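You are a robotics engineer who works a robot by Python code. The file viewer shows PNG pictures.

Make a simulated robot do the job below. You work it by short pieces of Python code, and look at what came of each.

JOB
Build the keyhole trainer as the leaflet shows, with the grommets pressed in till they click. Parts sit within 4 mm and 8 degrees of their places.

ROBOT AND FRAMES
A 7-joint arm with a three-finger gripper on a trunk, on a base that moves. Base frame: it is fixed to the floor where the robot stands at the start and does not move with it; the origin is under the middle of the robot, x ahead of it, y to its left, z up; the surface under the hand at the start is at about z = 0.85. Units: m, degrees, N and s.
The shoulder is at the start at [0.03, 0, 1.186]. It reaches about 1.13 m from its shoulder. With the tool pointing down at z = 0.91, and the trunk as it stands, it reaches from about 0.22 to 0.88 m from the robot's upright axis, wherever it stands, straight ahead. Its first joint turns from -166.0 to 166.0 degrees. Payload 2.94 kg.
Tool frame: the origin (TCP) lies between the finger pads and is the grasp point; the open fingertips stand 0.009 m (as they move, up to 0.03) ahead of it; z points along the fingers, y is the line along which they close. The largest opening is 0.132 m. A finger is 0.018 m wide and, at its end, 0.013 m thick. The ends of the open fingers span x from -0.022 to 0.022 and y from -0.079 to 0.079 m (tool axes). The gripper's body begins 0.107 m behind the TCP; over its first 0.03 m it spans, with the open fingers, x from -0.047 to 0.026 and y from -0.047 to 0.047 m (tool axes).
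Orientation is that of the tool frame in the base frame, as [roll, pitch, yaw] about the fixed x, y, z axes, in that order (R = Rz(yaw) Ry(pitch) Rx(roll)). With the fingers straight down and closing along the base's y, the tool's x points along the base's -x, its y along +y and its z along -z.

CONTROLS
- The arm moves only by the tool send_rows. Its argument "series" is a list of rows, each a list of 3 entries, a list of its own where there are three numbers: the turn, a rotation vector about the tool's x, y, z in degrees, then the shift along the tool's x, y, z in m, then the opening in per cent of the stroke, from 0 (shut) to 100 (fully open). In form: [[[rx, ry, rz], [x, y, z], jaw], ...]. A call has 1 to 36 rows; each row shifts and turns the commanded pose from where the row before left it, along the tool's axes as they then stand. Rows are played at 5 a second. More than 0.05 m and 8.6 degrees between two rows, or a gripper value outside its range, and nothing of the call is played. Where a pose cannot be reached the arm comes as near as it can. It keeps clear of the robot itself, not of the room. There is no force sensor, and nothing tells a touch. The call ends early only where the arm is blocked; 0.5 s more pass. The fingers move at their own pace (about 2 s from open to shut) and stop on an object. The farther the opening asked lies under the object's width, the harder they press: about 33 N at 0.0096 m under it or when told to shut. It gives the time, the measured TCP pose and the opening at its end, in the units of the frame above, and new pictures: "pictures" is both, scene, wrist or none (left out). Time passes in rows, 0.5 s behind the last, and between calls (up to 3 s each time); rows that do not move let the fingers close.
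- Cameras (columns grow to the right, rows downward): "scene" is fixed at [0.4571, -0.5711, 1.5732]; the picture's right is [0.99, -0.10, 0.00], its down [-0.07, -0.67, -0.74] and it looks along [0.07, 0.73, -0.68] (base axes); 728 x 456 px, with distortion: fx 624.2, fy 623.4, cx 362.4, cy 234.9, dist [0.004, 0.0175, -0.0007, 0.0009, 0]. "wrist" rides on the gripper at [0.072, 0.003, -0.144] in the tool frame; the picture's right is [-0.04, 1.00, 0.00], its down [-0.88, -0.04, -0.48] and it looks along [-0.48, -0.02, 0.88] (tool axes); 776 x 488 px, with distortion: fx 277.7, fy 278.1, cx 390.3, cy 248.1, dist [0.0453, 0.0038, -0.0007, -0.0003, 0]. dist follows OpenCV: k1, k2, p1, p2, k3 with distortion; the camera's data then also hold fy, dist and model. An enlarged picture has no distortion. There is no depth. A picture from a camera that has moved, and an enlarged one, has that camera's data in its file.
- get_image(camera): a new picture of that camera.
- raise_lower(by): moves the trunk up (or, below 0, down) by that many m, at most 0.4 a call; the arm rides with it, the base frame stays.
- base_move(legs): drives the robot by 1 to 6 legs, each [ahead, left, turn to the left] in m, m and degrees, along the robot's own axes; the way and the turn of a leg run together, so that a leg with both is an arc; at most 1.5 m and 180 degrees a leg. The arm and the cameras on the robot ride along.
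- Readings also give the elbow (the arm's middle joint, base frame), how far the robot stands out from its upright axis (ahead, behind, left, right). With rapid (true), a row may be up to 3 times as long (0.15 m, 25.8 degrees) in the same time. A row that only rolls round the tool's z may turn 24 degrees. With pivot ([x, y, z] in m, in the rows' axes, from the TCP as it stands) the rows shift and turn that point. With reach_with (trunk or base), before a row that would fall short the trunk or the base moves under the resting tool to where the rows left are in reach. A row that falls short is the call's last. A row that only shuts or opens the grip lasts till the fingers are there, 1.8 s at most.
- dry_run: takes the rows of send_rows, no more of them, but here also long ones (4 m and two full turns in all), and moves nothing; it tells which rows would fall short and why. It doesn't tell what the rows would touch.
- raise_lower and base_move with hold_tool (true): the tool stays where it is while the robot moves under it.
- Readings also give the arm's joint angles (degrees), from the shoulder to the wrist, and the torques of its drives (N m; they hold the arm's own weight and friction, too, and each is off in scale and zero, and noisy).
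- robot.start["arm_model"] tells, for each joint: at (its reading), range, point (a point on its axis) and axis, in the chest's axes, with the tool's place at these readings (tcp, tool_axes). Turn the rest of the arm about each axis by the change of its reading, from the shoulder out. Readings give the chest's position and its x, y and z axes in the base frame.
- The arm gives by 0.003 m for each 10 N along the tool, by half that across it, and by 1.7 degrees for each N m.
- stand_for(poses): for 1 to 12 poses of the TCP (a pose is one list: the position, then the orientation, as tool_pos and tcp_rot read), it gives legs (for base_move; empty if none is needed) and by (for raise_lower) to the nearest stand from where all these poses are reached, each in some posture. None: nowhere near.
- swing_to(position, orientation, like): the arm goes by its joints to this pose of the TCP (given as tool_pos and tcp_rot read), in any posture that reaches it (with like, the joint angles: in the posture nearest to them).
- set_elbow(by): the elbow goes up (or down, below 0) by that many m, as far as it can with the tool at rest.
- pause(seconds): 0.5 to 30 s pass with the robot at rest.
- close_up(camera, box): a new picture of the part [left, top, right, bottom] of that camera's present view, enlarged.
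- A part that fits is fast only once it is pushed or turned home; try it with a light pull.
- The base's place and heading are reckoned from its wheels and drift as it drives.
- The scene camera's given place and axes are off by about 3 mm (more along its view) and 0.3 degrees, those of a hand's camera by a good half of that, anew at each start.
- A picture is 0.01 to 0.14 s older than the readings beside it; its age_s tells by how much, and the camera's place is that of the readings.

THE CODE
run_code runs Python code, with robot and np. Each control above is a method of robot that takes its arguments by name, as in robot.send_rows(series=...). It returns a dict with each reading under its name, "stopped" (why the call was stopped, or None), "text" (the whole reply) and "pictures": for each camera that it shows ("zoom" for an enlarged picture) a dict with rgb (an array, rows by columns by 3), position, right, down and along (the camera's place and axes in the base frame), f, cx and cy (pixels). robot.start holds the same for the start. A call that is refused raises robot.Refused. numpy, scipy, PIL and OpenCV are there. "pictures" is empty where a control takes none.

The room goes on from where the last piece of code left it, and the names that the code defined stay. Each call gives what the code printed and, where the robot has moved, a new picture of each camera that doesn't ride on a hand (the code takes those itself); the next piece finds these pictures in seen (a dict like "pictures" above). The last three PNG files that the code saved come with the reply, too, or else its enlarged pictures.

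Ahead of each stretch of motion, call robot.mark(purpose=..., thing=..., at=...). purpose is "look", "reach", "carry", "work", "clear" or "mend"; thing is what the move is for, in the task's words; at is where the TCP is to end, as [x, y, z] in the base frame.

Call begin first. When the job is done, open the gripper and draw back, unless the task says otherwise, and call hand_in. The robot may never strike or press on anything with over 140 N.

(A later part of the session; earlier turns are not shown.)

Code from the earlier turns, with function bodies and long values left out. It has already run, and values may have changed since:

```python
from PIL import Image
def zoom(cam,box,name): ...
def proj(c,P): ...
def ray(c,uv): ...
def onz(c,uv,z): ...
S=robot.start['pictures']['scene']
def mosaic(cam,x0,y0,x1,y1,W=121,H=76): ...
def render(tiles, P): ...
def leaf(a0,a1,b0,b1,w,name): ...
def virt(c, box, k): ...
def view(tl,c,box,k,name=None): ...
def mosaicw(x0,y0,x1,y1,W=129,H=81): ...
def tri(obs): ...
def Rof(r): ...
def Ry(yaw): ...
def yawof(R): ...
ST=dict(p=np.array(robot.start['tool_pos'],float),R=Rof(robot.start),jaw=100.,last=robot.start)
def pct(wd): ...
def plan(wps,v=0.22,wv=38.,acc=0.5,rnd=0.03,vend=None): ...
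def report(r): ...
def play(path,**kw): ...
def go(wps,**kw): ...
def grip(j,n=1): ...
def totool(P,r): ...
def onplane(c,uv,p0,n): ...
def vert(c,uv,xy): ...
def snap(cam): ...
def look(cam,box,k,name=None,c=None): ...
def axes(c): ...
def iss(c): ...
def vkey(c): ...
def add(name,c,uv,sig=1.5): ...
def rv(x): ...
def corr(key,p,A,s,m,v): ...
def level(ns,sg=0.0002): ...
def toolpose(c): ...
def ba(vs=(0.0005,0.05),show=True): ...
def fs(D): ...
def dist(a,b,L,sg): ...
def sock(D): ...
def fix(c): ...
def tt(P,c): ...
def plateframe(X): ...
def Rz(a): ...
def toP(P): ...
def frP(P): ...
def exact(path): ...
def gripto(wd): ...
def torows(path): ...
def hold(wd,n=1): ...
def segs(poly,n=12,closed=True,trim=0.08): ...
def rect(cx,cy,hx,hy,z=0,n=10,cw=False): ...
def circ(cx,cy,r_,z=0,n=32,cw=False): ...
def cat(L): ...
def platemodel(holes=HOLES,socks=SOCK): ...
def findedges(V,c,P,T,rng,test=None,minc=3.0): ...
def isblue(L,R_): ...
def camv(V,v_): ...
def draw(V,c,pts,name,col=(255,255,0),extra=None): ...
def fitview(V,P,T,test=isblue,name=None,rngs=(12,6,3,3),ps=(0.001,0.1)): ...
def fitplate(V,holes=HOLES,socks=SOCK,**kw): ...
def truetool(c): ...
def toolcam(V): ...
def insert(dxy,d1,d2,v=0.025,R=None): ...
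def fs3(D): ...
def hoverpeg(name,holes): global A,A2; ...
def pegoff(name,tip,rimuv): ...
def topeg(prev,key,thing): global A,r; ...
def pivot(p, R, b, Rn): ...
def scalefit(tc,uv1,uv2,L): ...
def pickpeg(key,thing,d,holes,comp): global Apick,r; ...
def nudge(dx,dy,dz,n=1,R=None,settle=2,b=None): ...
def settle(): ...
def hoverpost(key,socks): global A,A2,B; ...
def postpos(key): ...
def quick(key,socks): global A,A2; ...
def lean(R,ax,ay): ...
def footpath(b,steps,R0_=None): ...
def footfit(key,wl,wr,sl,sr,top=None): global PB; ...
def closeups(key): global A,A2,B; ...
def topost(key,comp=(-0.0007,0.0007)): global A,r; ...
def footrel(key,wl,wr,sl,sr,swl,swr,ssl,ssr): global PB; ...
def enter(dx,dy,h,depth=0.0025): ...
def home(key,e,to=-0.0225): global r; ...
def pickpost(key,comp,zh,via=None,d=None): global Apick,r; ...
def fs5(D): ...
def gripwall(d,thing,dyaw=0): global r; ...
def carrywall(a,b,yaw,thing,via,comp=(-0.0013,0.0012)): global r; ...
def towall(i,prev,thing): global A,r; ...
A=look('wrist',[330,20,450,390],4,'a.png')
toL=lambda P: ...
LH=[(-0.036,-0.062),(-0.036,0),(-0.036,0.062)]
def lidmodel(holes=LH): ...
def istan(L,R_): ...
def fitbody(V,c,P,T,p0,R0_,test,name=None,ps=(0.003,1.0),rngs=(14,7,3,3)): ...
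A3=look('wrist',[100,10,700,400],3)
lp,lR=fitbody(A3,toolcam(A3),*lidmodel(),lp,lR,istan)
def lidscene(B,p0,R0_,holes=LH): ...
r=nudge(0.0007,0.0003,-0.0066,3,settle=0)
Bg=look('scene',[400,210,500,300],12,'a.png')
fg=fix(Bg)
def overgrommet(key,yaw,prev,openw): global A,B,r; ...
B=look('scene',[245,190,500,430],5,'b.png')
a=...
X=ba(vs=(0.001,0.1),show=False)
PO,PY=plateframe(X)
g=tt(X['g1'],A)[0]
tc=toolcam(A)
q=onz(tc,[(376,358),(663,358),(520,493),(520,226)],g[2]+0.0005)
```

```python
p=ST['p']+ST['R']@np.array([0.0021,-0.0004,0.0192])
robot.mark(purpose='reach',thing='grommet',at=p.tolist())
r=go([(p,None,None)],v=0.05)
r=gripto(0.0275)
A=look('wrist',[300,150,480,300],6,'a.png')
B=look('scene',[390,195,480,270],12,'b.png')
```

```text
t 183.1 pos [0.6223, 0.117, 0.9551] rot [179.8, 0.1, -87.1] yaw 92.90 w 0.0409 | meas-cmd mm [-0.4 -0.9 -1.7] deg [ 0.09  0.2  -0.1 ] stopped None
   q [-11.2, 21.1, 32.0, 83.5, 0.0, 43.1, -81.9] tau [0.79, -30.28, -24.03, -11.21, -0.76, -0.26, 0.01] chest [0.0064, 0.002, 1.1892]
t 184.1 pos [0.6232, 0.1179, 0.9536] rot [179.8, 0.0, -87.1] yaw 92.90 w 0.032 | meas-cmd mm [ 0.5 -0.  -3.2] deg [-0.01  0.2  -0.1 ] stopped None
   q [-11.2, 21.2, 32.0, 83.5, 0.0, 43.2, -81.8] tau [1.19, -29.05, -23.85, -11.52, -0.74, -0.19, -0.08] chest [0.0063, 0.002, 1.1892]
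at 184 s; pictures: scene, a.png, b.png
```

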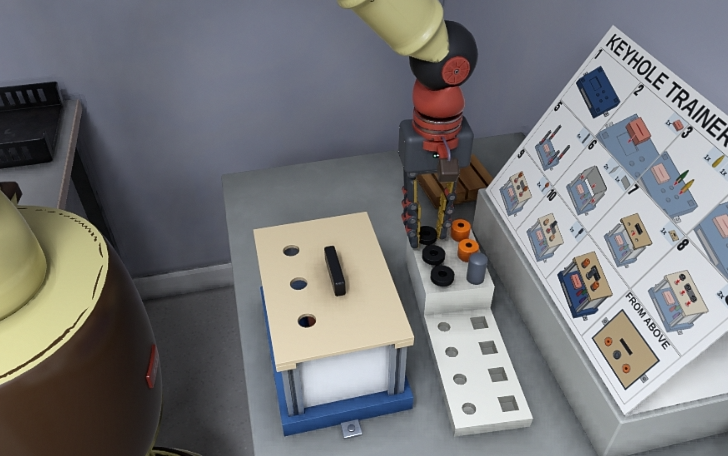

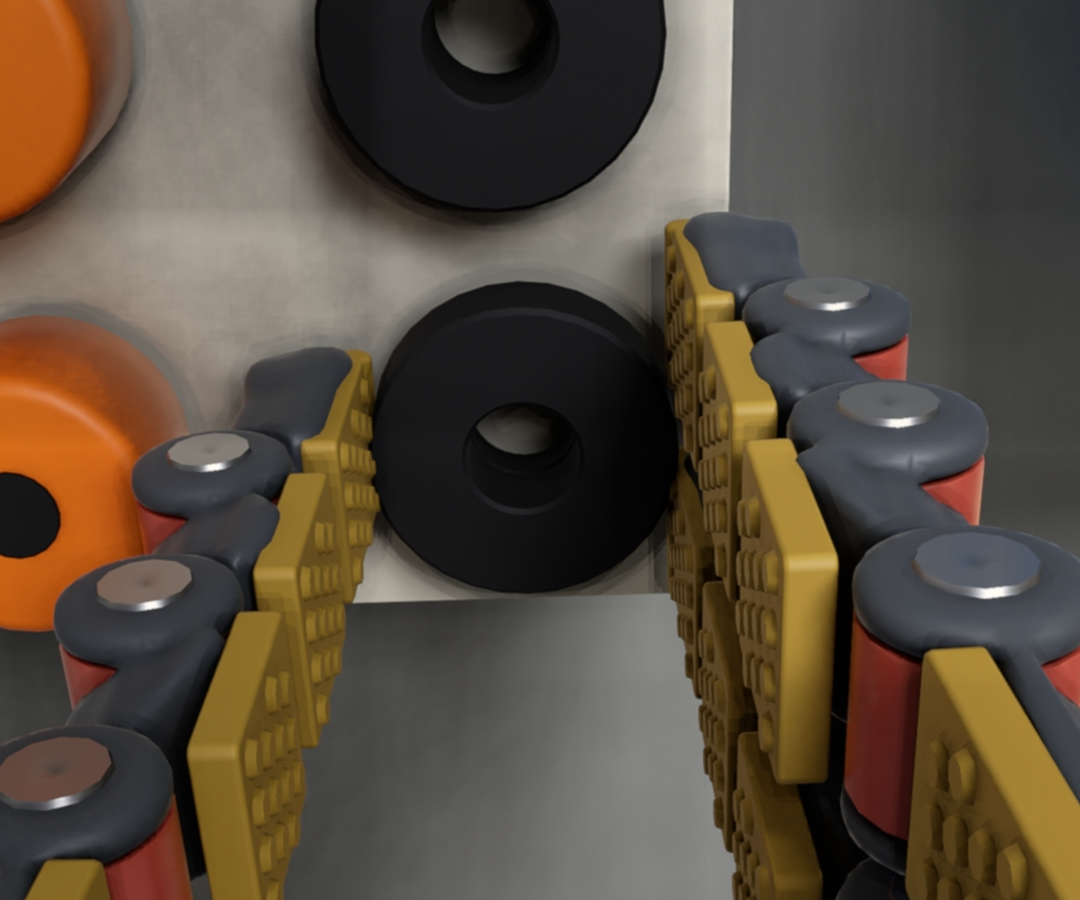

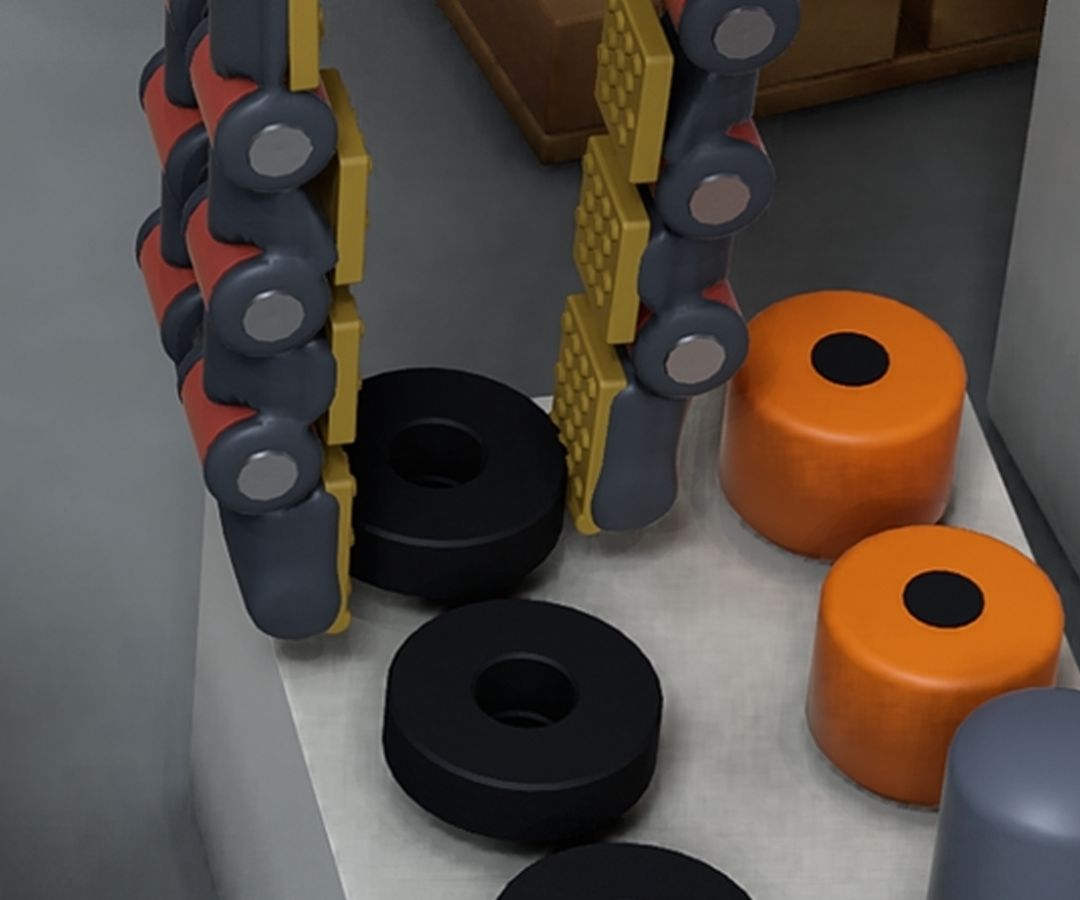

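```python
for n,a,b in [('f8d',(827,292),(268,475)),('f8t',(208,452),(695,359)),('g1b',(523,459),(437,452))]: add(n,A,a,2); add(n,B,b,2.5)
add('g2',A,(490,42),2.5)
X=ba(vs=(0.001,0.1),show=False); PO,PY=plateframe(X)
g=tt(X['g1b'],A)[0]; print(X['g1b'],g,tt(X['f8d'],A),'act-cmd',truetool(A)[0]-ST['p'])
tc=toolcam(A); print(onz(tc,[(523,459),(523,591),(520,308),(374,455),(678,447)],g[2]))
Lp2,LR2=frP([-0.0004,0.0002,0.1193]),Rz(PY+0.08)
def hole(i): return Lp2+LR2@np.array([*LH[i],0])
def carrygrommet(i,yaw,gz,comp=(0,0.0005)):
    global r
    p0=ST['p'].copy(); h=hole(i); tgt=np.array([h[0]+comp[0],h[1]+comp[1],h[2]+gz+0.016+0.004+0.0027])
    robot.mark(purpose='carry',thing='grommet',at=tgt.tolist())
    r=go([(p0+[0,0,0.012],None,None,0.06),(np.r_[p0[:2],1.09],None,None),((tgt[0],tgt[1],1.09),Ry(yaw),None),(tgt+[0,0,0.008],None,None,0.1),(tgt,None,None,0.025)],rnd=0.025)
def lookgrommet(i,holes):
    global A,B,A3,lp,lR
    A3=look('wrist',[100,10,700,400],3); pt,Rt=toolpose(A3)
    lp,lR=fitbody(A3,toolcam(A3),*lidmodel(holes),Rt.T@(Lp2-pt),Rt.T@LR2,istan,ps=(0.003,0.3))
    A=look('wrist',[330,170,450,270],7)
    uv=proj(fix(S),hole(i))[0]
    B=look('scene',[int(uv[0]-30),int(uv[1]-32),int(uv[0]+30),int(uv[1]+18)],14)
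    Image.fromarray(np.hstack([A['rgb'],B['rgb']])).save('a.png')
    h=lp+lR@np.array([*LH[i],0]); print('hole in tool',np.round(h*1000,2),'lid normal',np.degrees(lR[:2,2]).round(2)); return h
GT=g.copy()
carrygrommet(2,PY+90,g[2])
h=lookgrommet(2,LH[:2])
```

```text
[0.6225 0.1188 0.9327] [-0.0017  0.0001  0.022 ] [[ 0.0234  0.0286 -0.0005]] act-cmd [ 0.     -0.0008 -0.0021]
[[-0.0017  0.0001  0.022 ]
 [-0.018  -0.0007  0.022 ]
 [ 0.0153  0.0006  0.022 ]
 [-0.0006 -0.016   0.022 ]
 [-0.001   0.0169  0.022 ]]
t 187.3 pos [0.42, 0.0337, 1.0402] rot [179.8, -0.2, -82.4] yaw 97.60 w 0.032 | meas-cmd mm [-0.4  0.3 -1.7] deg [-0.22  0.17 -0.16] stopped None
   q [-4.8, -11.3, 35.8, 114.6, -0.2, 40.8, -92.8] tau [0.68, -15.5, -19.16, -10.95, -0.69, -0.07, 0.1] chest [0.0036, 0.0002, 1.1891]
fit n 124 med 0.2 d [-0.26 -0.56 -0.53  0.26  0.23  0.05] sd [0.06 0.05 0.1  0.09 0.06 0.04]
hole in tool [-0.98 -0.2  43.22] lid normal [-0.03  0.36]
at 187 s; pictures: scene, a.png
```

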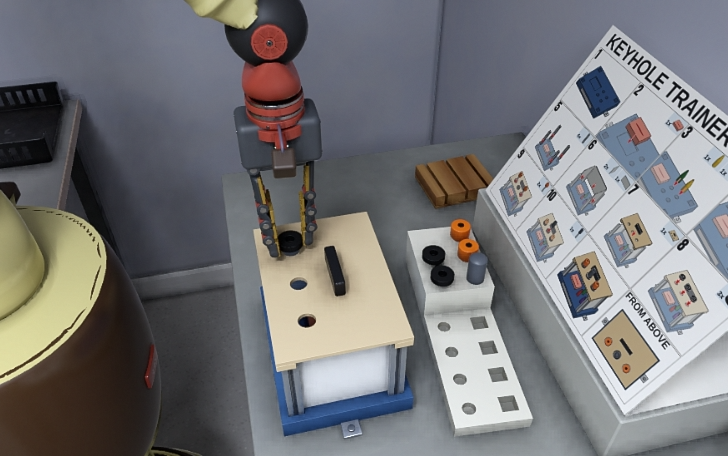

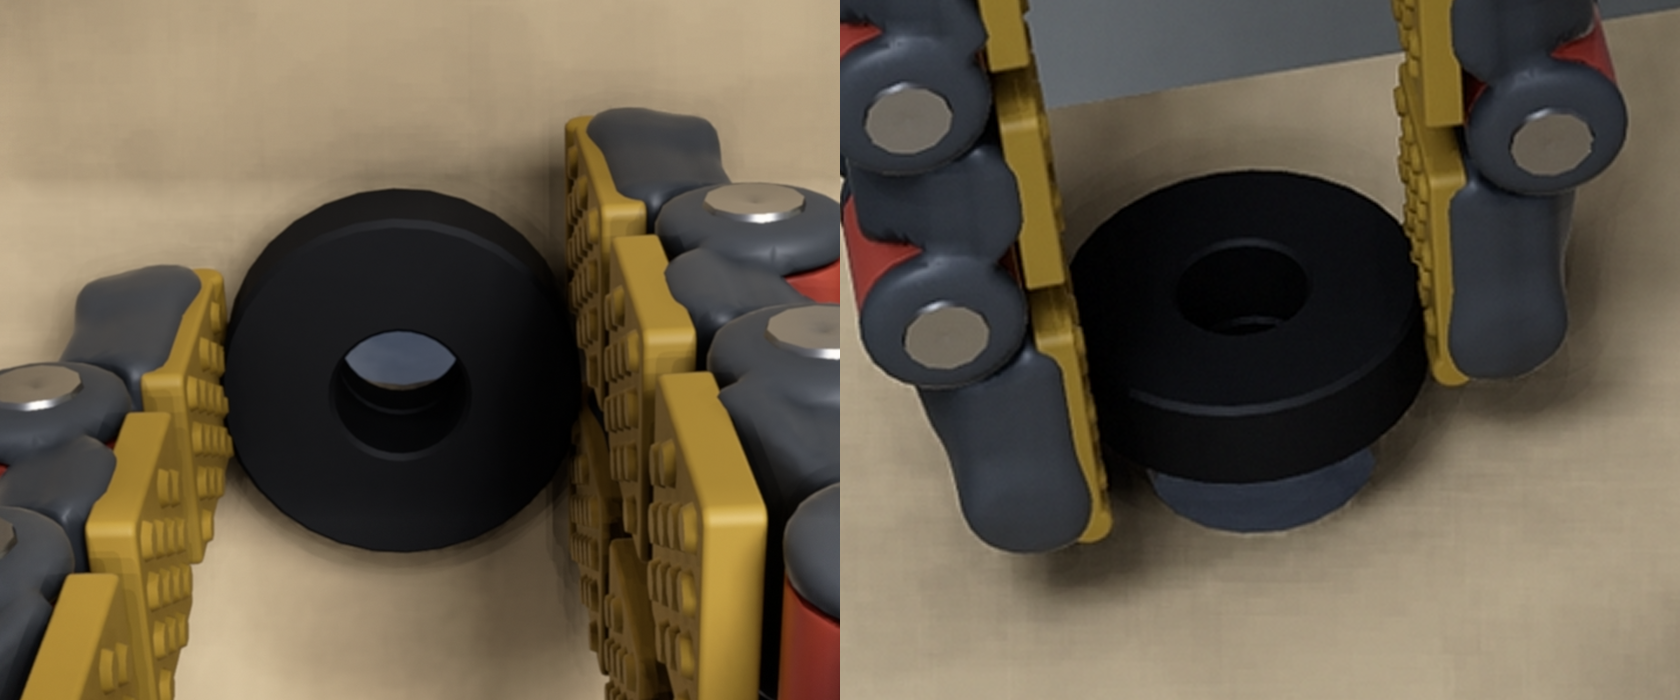

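```python
GT=np.array([-0.0015,0.0003,0.022])
def gerr(h):
    up=lR[:,2]; b=GT+[0,0,0.0165]; ht=(b-h)@up; e=h-(b-up*ht); e=Rz(PY).T@ST['R']@e; print('to go (plate) mm',np.round(e[:2]*1000,2),'height',round(ht*1000,2)); return e,ht
e,ht=gerr(h)
robot.mark(purpose='carry',thing='grommet',at=(ST['p']-[0,0,0.012]).tolist())
r=nudge(e[0]-0.0002,e[1],-(ht-0.001),2,settle=0)
h=lookgrommet(2,LH[:2]); e,ht=gerr(h)
```

```text
to go (plate) mm [ 0.47 -0.52] height 4.72
t 188.3 pos [0.4202, 0.0323, 1.0354] rot [179.9, -0.2, -82.4] yaw 97.60 w 0.032 | meas-cmd mm [-0.5 -0.7 -2.8] deg [-0.21  0.07 -0.16] stopped None
   q [-4.7, -11.0, 36.1, 114.6, -0.2, 40.2, -92.9] tau [0.45, -16.01, -19.14, -10.72, -0.7, -0.24, 0.0] chest [0.0034, 0.0002, 1.1891]
fit n 126 med 0.22 d [-0.45 -0.04  0.66  0.09  0.33 -0.03] sd [0.06 0.05 0.1  0.09 0.06 0.04]
hole in tool [-1.78  0.09 39.29] lid normal [-0.04  0.34]
to go (plate) mm [0.2  0.28] height 0.79
at 188 s; pictures: scene, a.png
```

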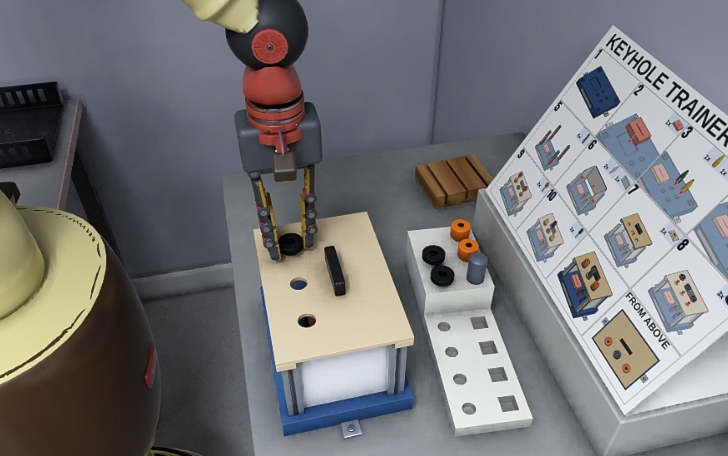

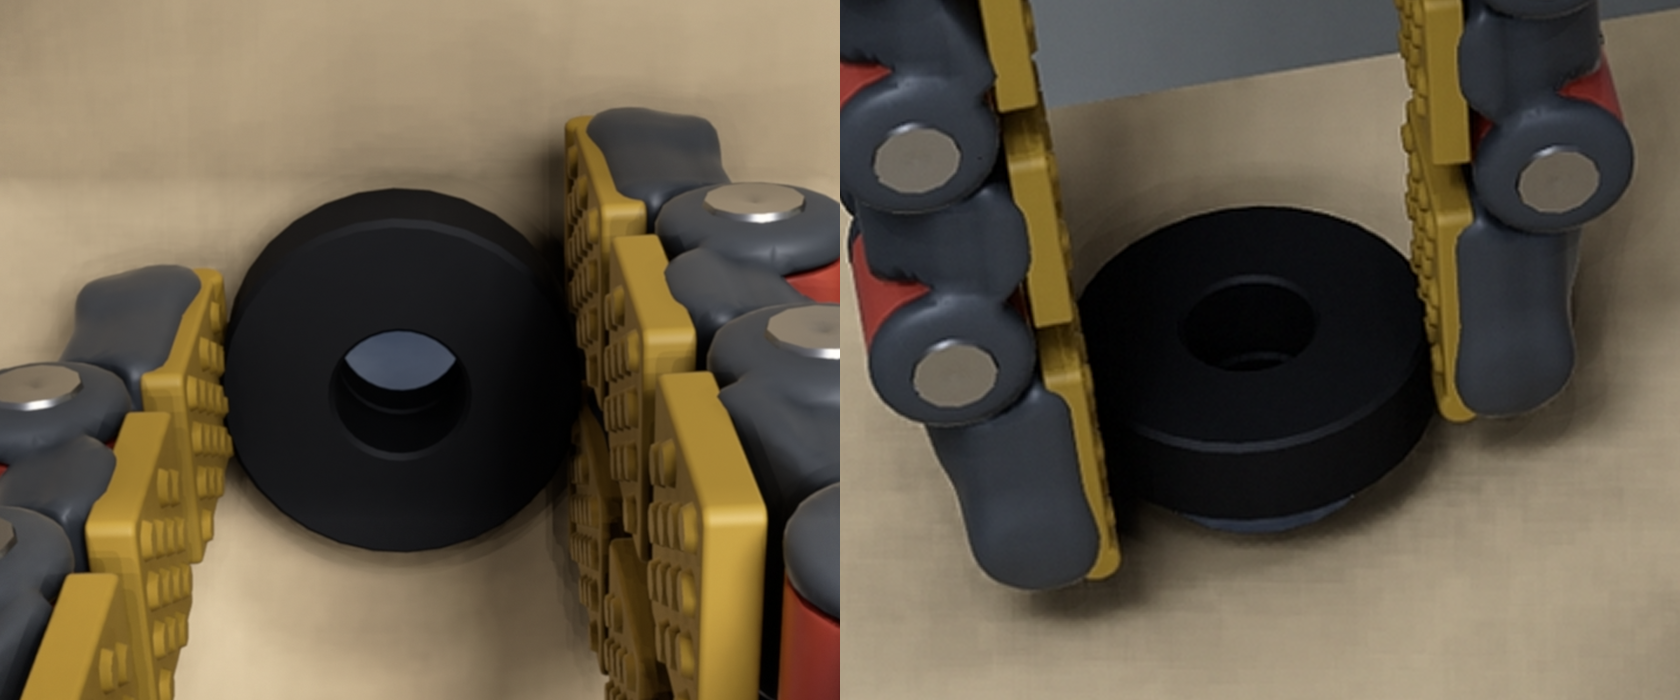

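```python
TAU0=np.array([0.6,-15.8,-19.15,-10.8])
r=enter(e[0]*0.5,e[1]*0.7,ht,0.0042)
h=lookgrommet(2,LH[:2]); e,ht=gerr(h)
```

```text
t 189.3 pos [0.4213, 0.0324, 1.0311] rot [179.9, -0.2, -82.4] yaw 97.60 w 0.032 | meas-cmd mm [ 0.5 -0.8 -2.1] deg [-0.21  0.07 -0.16] stopped None
   q [-4.7, -10.6, 36.5, 114.6, -0.2, 39.4, -92.9] tau [0.95, -16.38, -19.38, -10.86, -0.61, -0.32, -0.1] chest [0.0034, 0.0002, 1.1891]
fit n 123 med 0.22 d [-1.22 -0.74  0.54  0.18  0.23  0.02] sd [0.06 0.04 0.09 0.09 0.06 0.04]
hole in tool [-1.55  0.38 33.95] lid normal [-0.04  0.28]
to go (plate) mm [-0.06  0.04] height -4.55
at 189 s; pictures: scene, a.png
```

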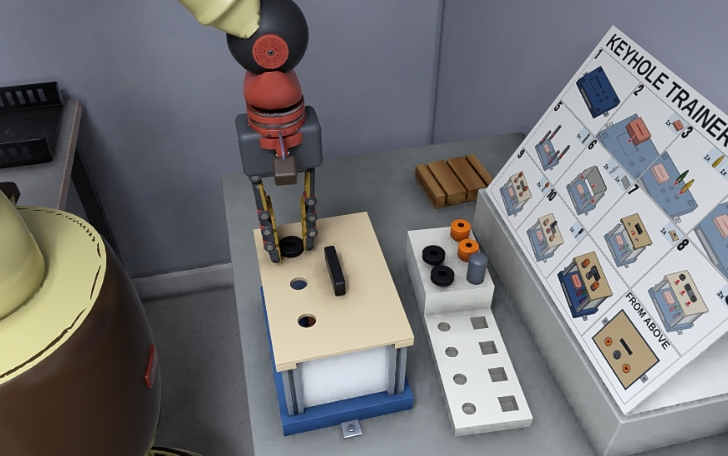

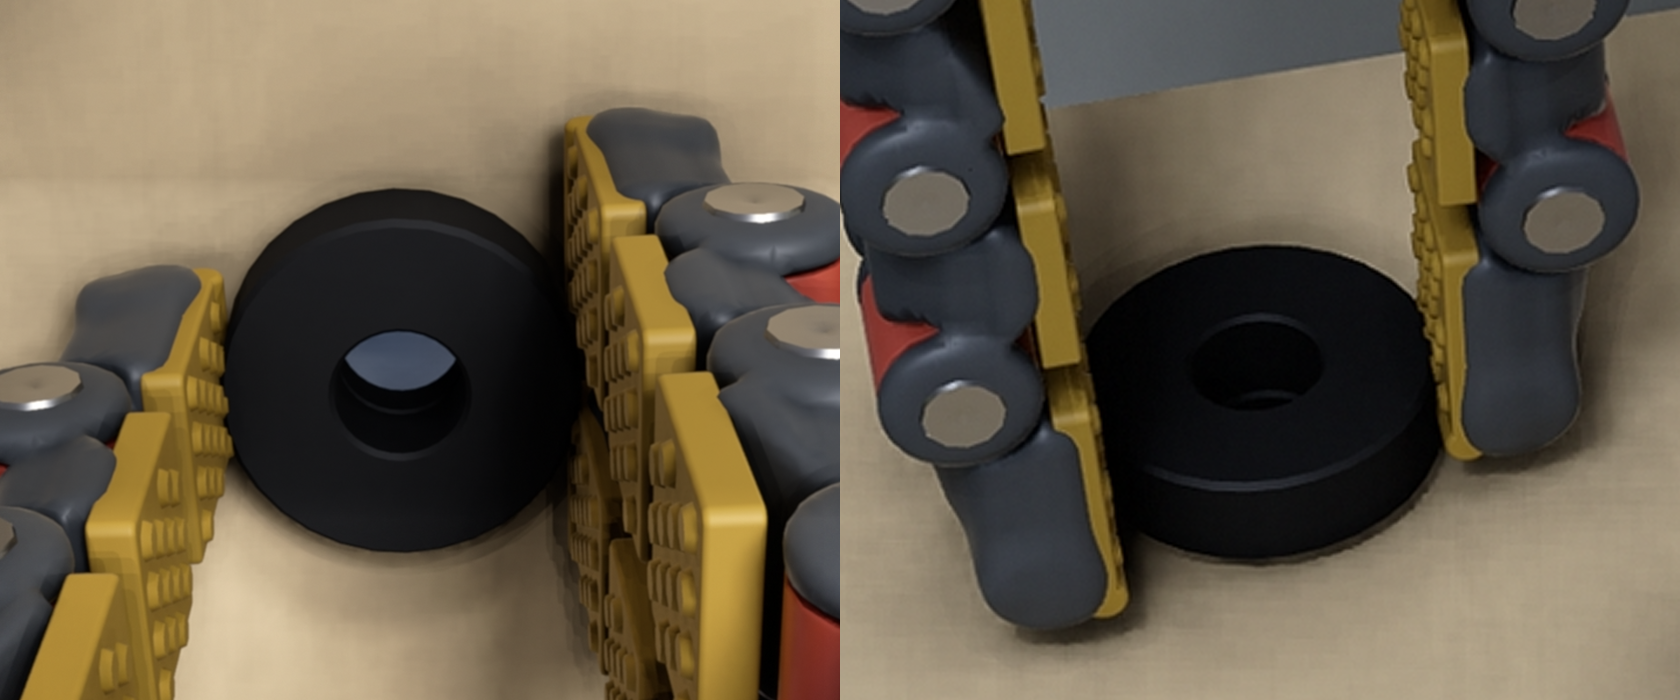

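```python
robot.mark(purpose='work',thing='grommet',at=(ST['p']-[0,0,0.003]).tolist())
ST['jaw']=pct(0.023)
r=nudge(0,0,-0.005,3,settle=0)
h=lookgrommet(2,LH[:2]); e,ht=gerr(h)
```

```text
t 190.1 pos [0.4221, 0.0326, 1.0294] rot [179.9, -0.2, -82.3] yaw 97.70 w 0.032 | meas-cmd mm [ 1.3 -0.6  1.2] deg [-0.21  0.07 -0.06] stopped None
   q [-4.8, -10.3, 36.6, 114.4, -0.3, 39.3, -92.7] tau [0.3, -13.01, -16.01, -9.12, -0.59, -0.62, 0.06] chest [0.0027, -0.0003, 1.1895]
fit n 124 med 0.17 d [-0.97 -0.62  0.55  0.19  0.28  0.07] sd [0.06 0.04 0.09 0.08 0.06 0.04]
hole in tool [-1.71  0.03 32.72] lid normal [-0.02  0.34]
to go (plate) mm [0.31 0.21] height -5.78
at 190 s; pictures: scene, a.png
```

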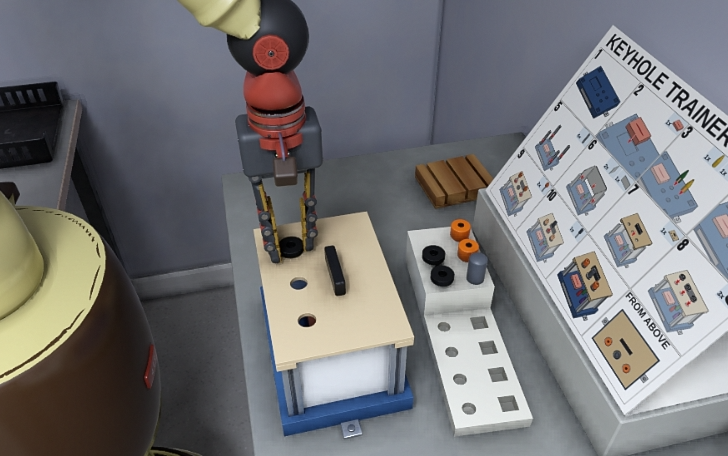

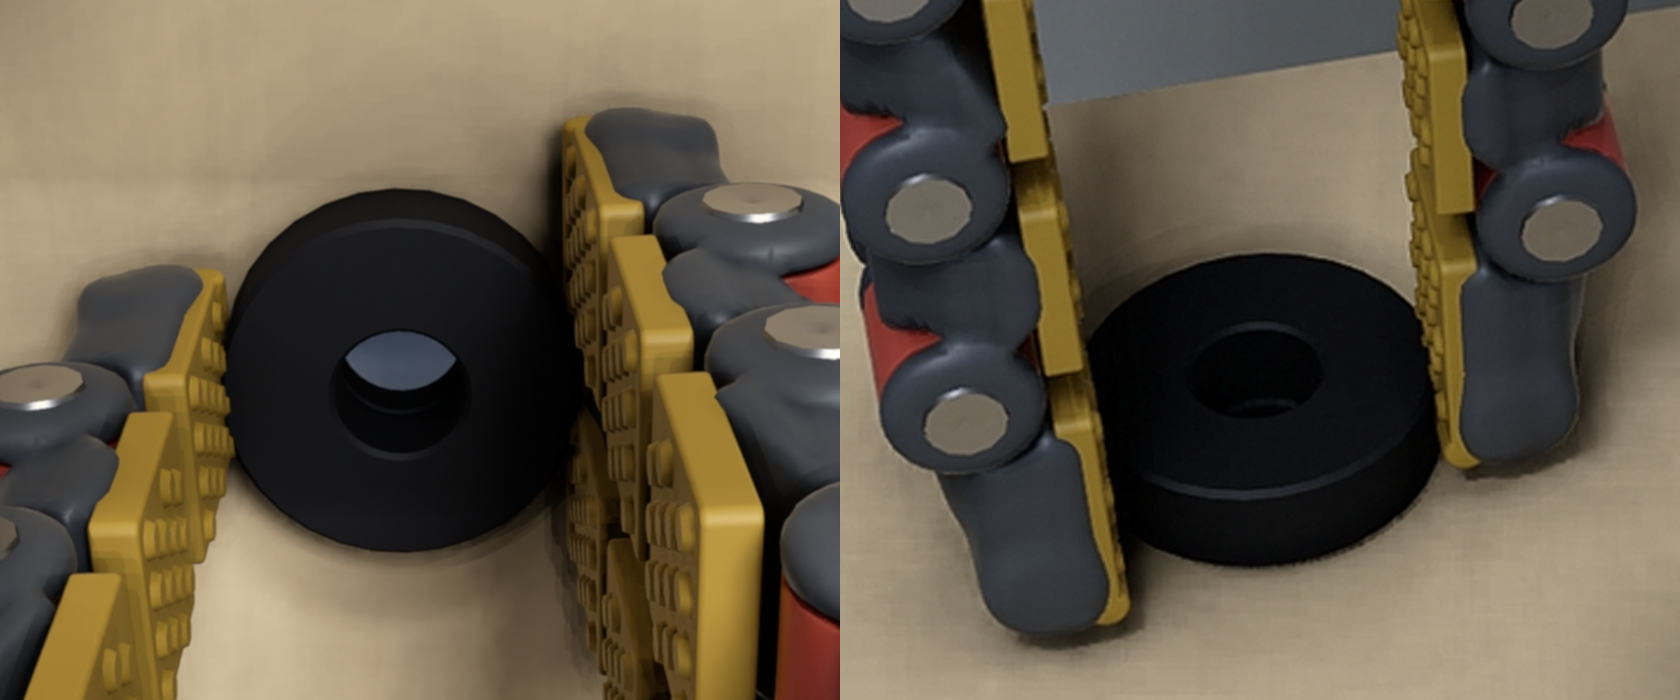

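```python
r=nudge(0,0,-0.005,3,settle=0)
h=lookgrommet(2,LH[:2]); e,ht=gerr(h)
```

```text
t 190.9 pos [0.422, 0.0325, 1.029] rot [179.9, -0.2, -82.4] yaw 97.60 w 0.032 | meas-cmd mm [ 1.2 -0.7  5.8] deg [-0.21  0.07 -0.16] stopped None
   q [-4.8, -10.1, 36.6, 114.1, -0.2, 39.3, -92.8] tau [0.72, -8.75, -11.43, -6.66, -0.5, -1.27, -0.09] chest [0.0004, 0.0005, 1.1894]
fit n 124 med 0.24 d [-0.89 -1.29  0.49  0.21  0.27  0.11] sd [0.06 0.04 0.09 0.08 0.06 0.04]
hole in tool [-1.74  0.05 32.71] lid normal [-0.04  0.29]
to go (plate) mm [0.28 0.23] height -5.79
at 191 s; pictures: scene, a.png
```

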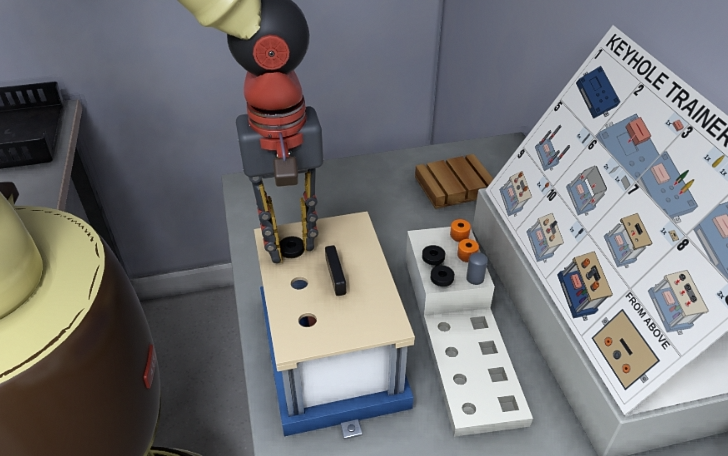

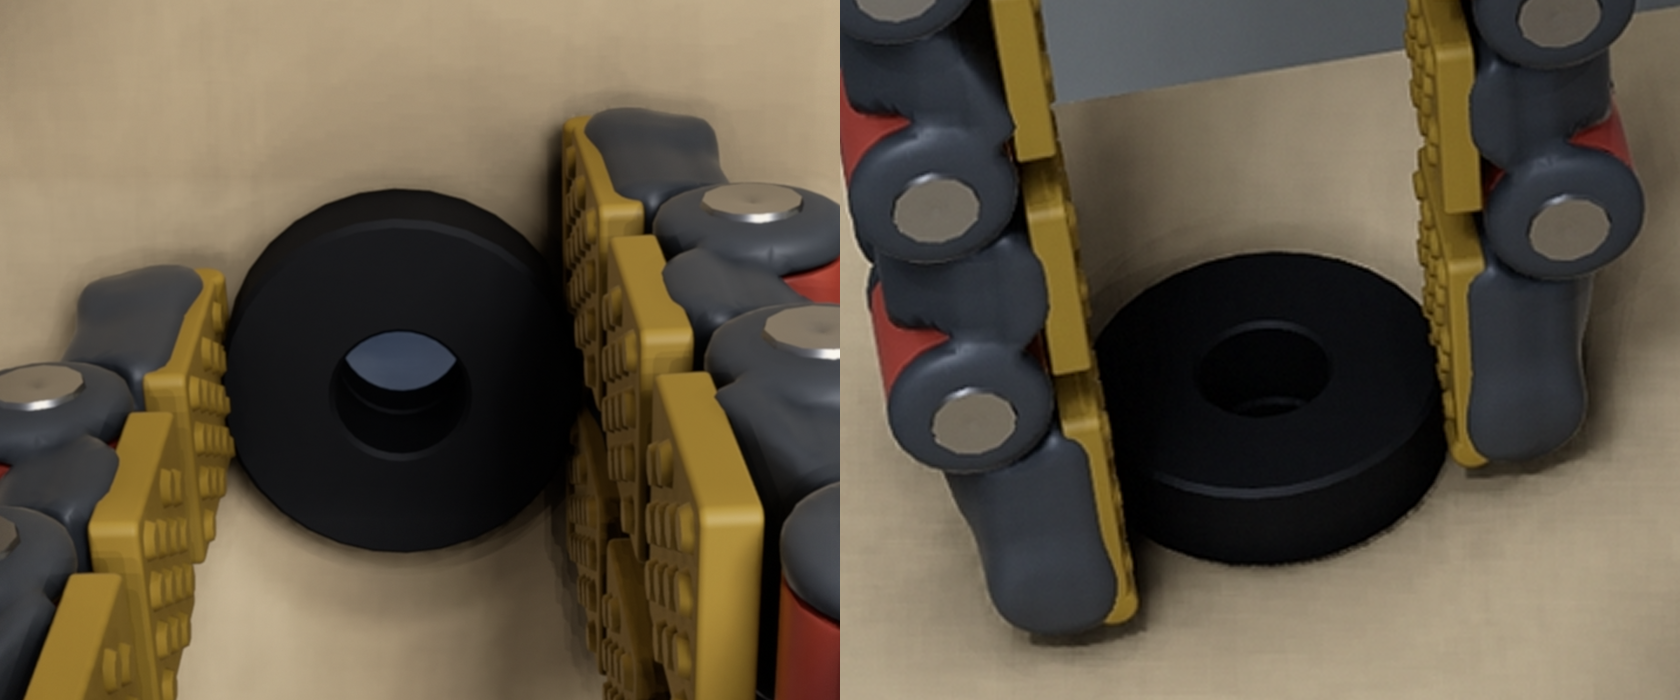

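```python
robot.mark(purpose='work',thing='grommet',at=(np.array(r['tool_pos'])+[0,0,0.002]).tolist())
r=nudge(0,0,0.0088+0.002,4,settle=0)
h=lookgrommet(2,LH[:2]); e,ht=gerr(h)
Bl=look('scene',[245,190,425,430],5,'b.png'); lidscene(Bl,Lp2,LR2,LH[:2]);
```

```text
t 192.2 pos [0.4187, 0.0326, 1.0313] rot [179.7, -0.1, -82.3] yaw 97.70 w 0.032 | meas-cmd mm [-2.1 -0.6 -2.7] deg [-0.14  0.28 -0.06] stopped None
   q [-4.8, -10.7, 36.5, 114.7, -0.1, 39.6, -92.9] tau [1.62, -16.14, -20.34, -11.67, -0.64, -0.16, -0.04] chest [0.0044, 0.0015, 1.1895]
fit n 124 med 0.19 d [-2.72  0.29 -0.49 -0.   -0.03  0.09] sd [0.06 0.04 0.09 0.08 0.06 0.04]
hole in tool [-1.77  0.04 32.69] lid normal [0.16 0.26]
to go (plate) mm [0.29 0.28] height -5.8
fit n 169 med 0.03 d [-1.31  0.45  1.68  0.16  0.15 -0.06] sd [0.13 0.9  0.85 0.16 0.35 0.11]
lid [ -1.6   0.8 121. ] [0.18 0.12 0.02]
at 192 s; pictures: scene, a.png, b.png
```

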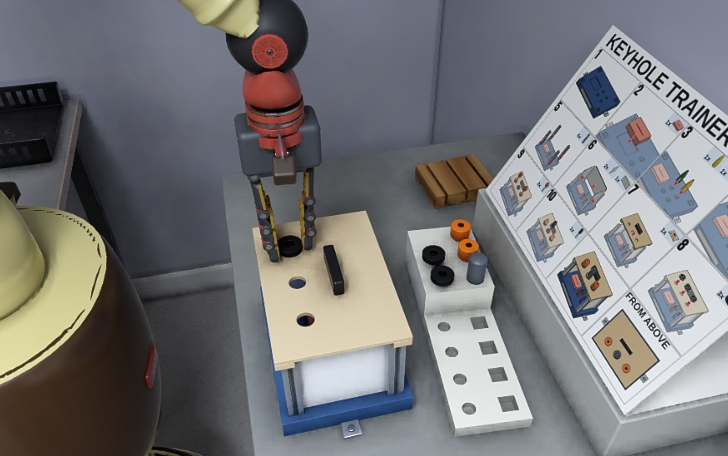

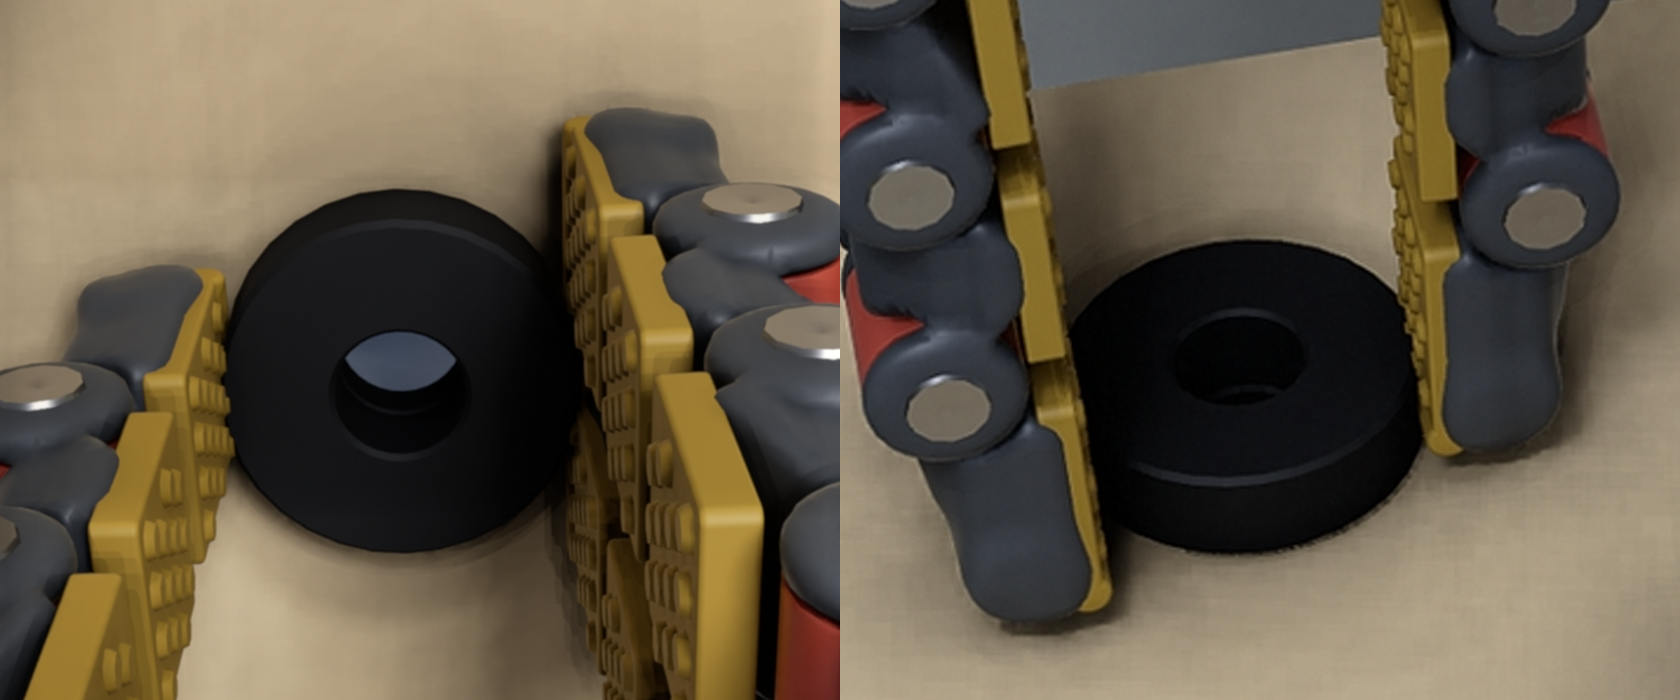

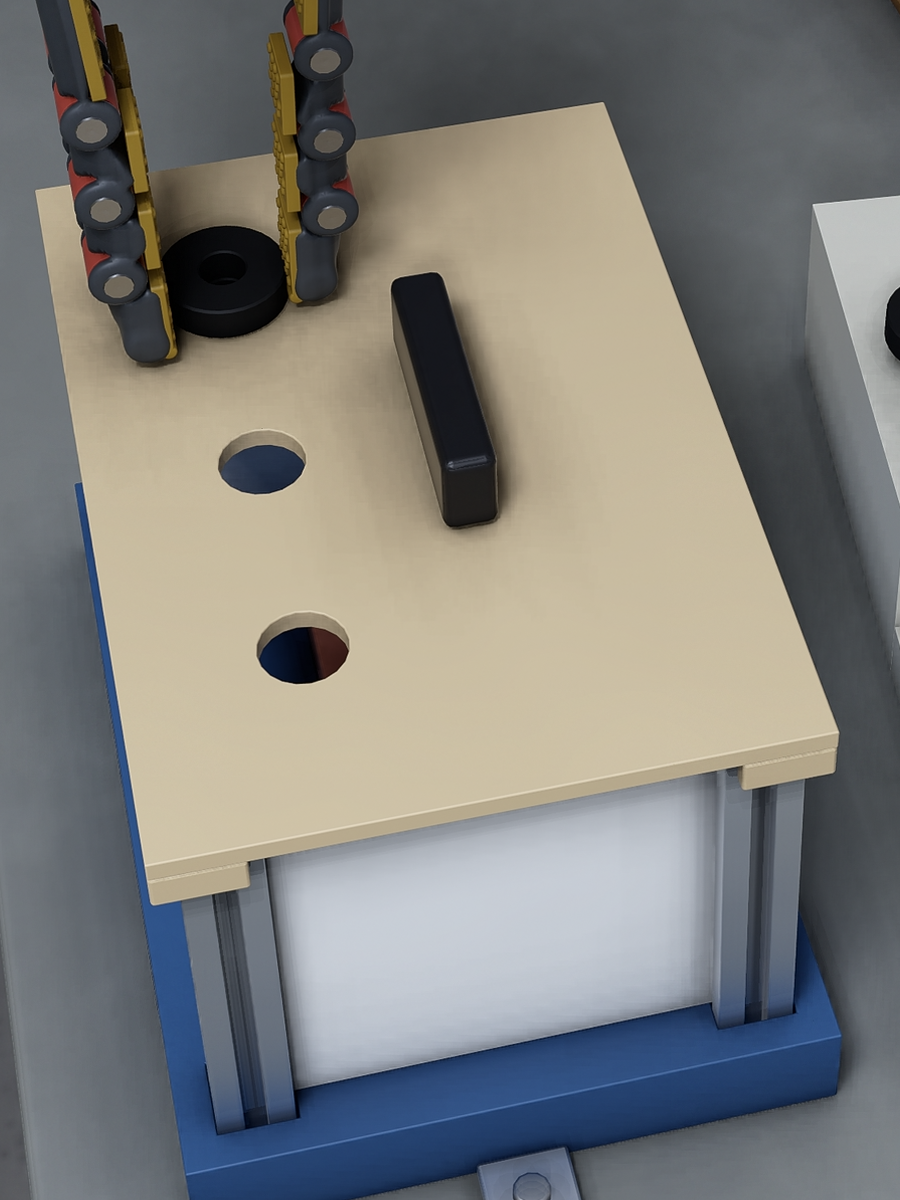

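```python
B=look('scene',[245,130,600,430],3,'b.png')
print({k:np.round(v,4) for k,v in X.items() if k in('g1','g2','g3','o1','o2','sc','scope')}, list(X.keys()))
```

```text
{'g1': array([0.6227, 0.1193, 0.9317]), 'g2': array([0.6259, 0.0753, 0.9318]), 'g3': array([0.6303, 0.0315, 0.9323]), 'o1': array([0.6759, 0.1226, 0.9402]), 'o2': array([0.6778, 0.0774, 0.9404])} ['BL', 'BR', 'FL', 'FR', 'L6h1', 'L6h2', 'f1c1', 'f1c2', 'f1c3', 'f1c4', 'f1d1', 'f1d2', 'f1t1', 'f2c', 'f2d', 'f2t', 'f3d', 'f3d3', 'f3t', 'f3t3', 'f3tc', 'f4d', 'f4t', 'f5d', 'f5t', 'f6d', 'f6t', 'f7d', 'f7t', 'f8d', 'f8t', 'g1', 'g1b', 'g2', 'g3', 'grn', 'hBL', 'hBR', 'hFL', 'hFR', 'lBL', 'lBR', 'lFR', 'lh1', 'lh2', 'lh3', 'o1', 'o2', 'p1', 'p1s', 'p2', 'p3', 'p4', 'pur', 'rBL', 'rBR', 'rFL', 'rFR', 'red', 'rkFL', 'rkFM', 'rkFM2', 'sBL_br', 'sBL_fl', 'sBR_br', 'sBR_fl', 'sFL_br', 'sFL_fl', 'sFR_br', 'sFR_fl', 'slitL', 'slitL2', 'slitR', 'slitR2', 'w1b', 'w1f', 'w1n', 'w1s', 'wd0', 'wood', 'yel']
at 192 s; pictures: b.png
```

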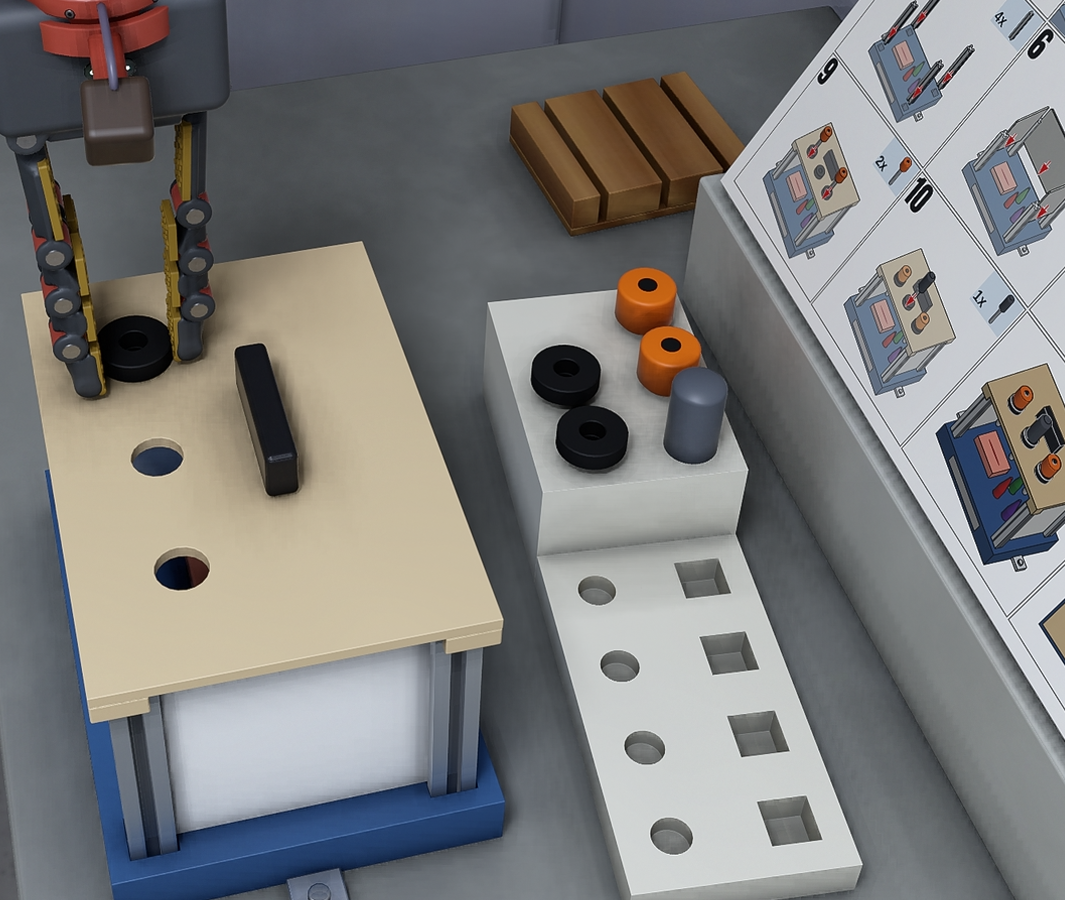

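```python
robot.mark(purpose='work',thing='grommet',at=(ST['p']+[0.001,-0.0003,-0.003]).tolist())
r=nudge(0.0011,-0.0004,-0.003,n=2,settle=0)
B=look('scene',[245,190,425,430],5,'b.png')
p_,R_=lidscene(B,Lp2,LR2,LH[:2])
```

```text
t 193.5 pos [0.4214, 0.0325, 1.0297] rot [179.9, 0.1, -82.3] yaw 97.70 w 0.032 | meas-cmd mm [-0.6 -0.4 -1.3] deg [ 0.09  0.11 -0.06] stopped None
   q [-4.6, -10.4, 36.6, 114.5, 0.1, 39.2, -93.2] tau [0.79, -14.33, -17.51, -10.06, -0.84, -0.24, 0.0] chest [0.0034, 0.0016, 1.1886]
fit n 168 med 0.02 d [ 0.32 -0.14  0.71 -0.1  -0.03 -0.15] sd [0.13 0.91 0.85 0.16 0.35 0.11]
lid [ -0.1   0.  120. ] [-0.1  -0.02 -0.07]
at 194 s; pictures: scene, b.png
```

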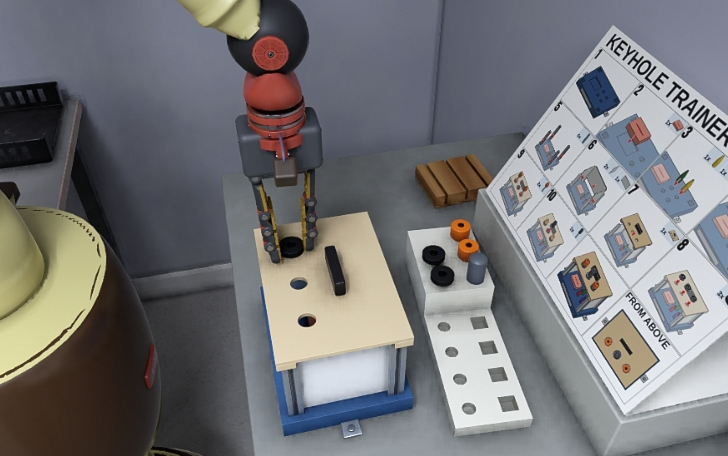

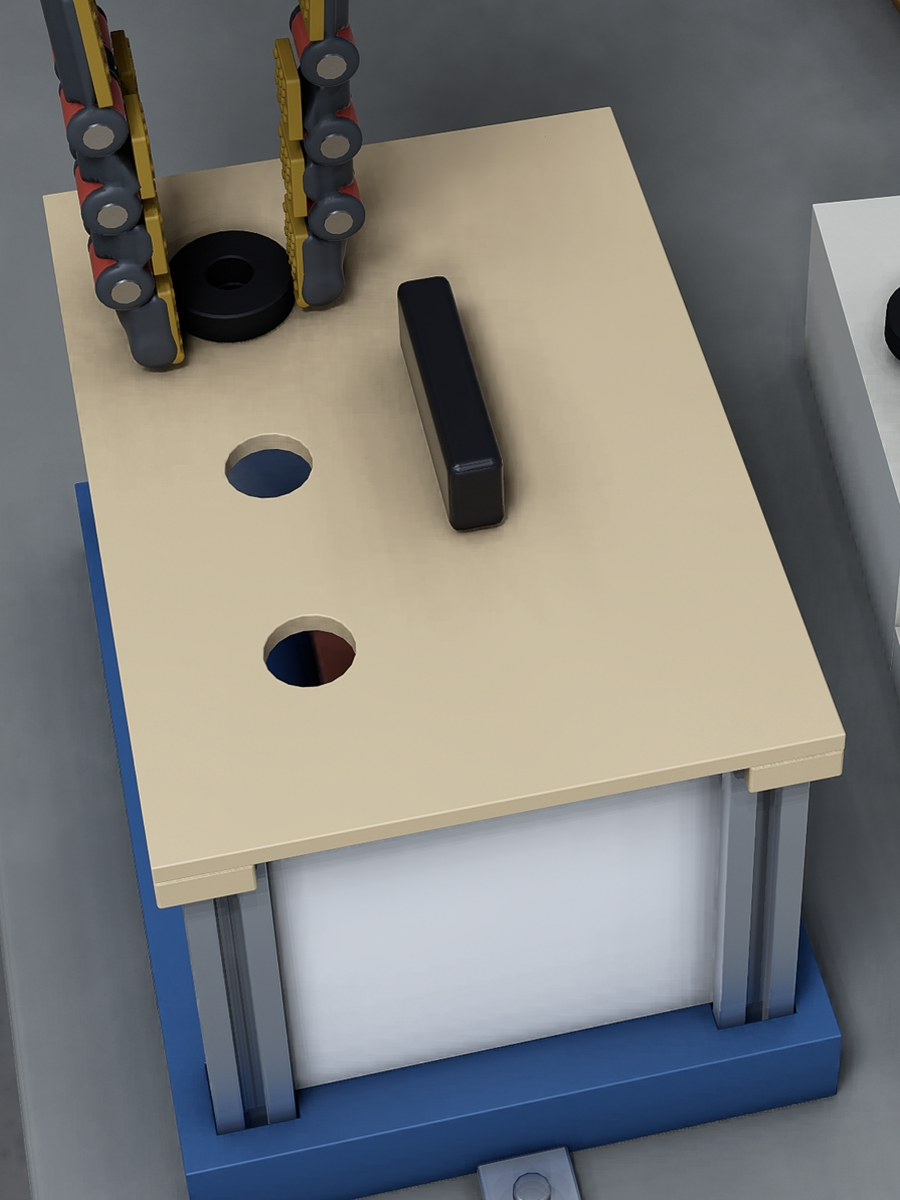

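```python
overgrommet('g2',93.,'grommet',0.041)
B=look('scene',[395,180,505,300],6,'b.png')
```

```text
t 194.5 pos [0.42, 0.0314, 1.028] rot [179.9, 0.1, -82.3] yaw 97.70 w 0.0411 | meas-cmd mm [-2.  -1.5 -3. ] deg [ 0.09  0.11 -0.06] stopped None
   q [-4.5, -10.4, 36.7, 114.6, 0.0, 39.1, -93.2] tau [0.1, -16.47, -19.13, -11.18, -0.75, -0.25, 0.04] chest [0.0037, 0.0015, 1.1885]
t 197.7 pos [0.6233, 0.0773, 0.9727] rot [-180.0, 0.1, -86.9] yaw 93.10 w 0.0411 | meas-cmd mm [-2.3  1.  -3.3] deg [0.1  0.01 0.1 ] stopped None
   q [-7.3, 19.1, 31.7, 84.6, 0.2, 44.3, -85.9] tau [0.64, -29.6, -23.62, -11.71, -0.81, -0.17, -0.05] chest [0.0049, 0.0015, 1.1893]
at 198 s; pictures: scene, a.png, b.png
```

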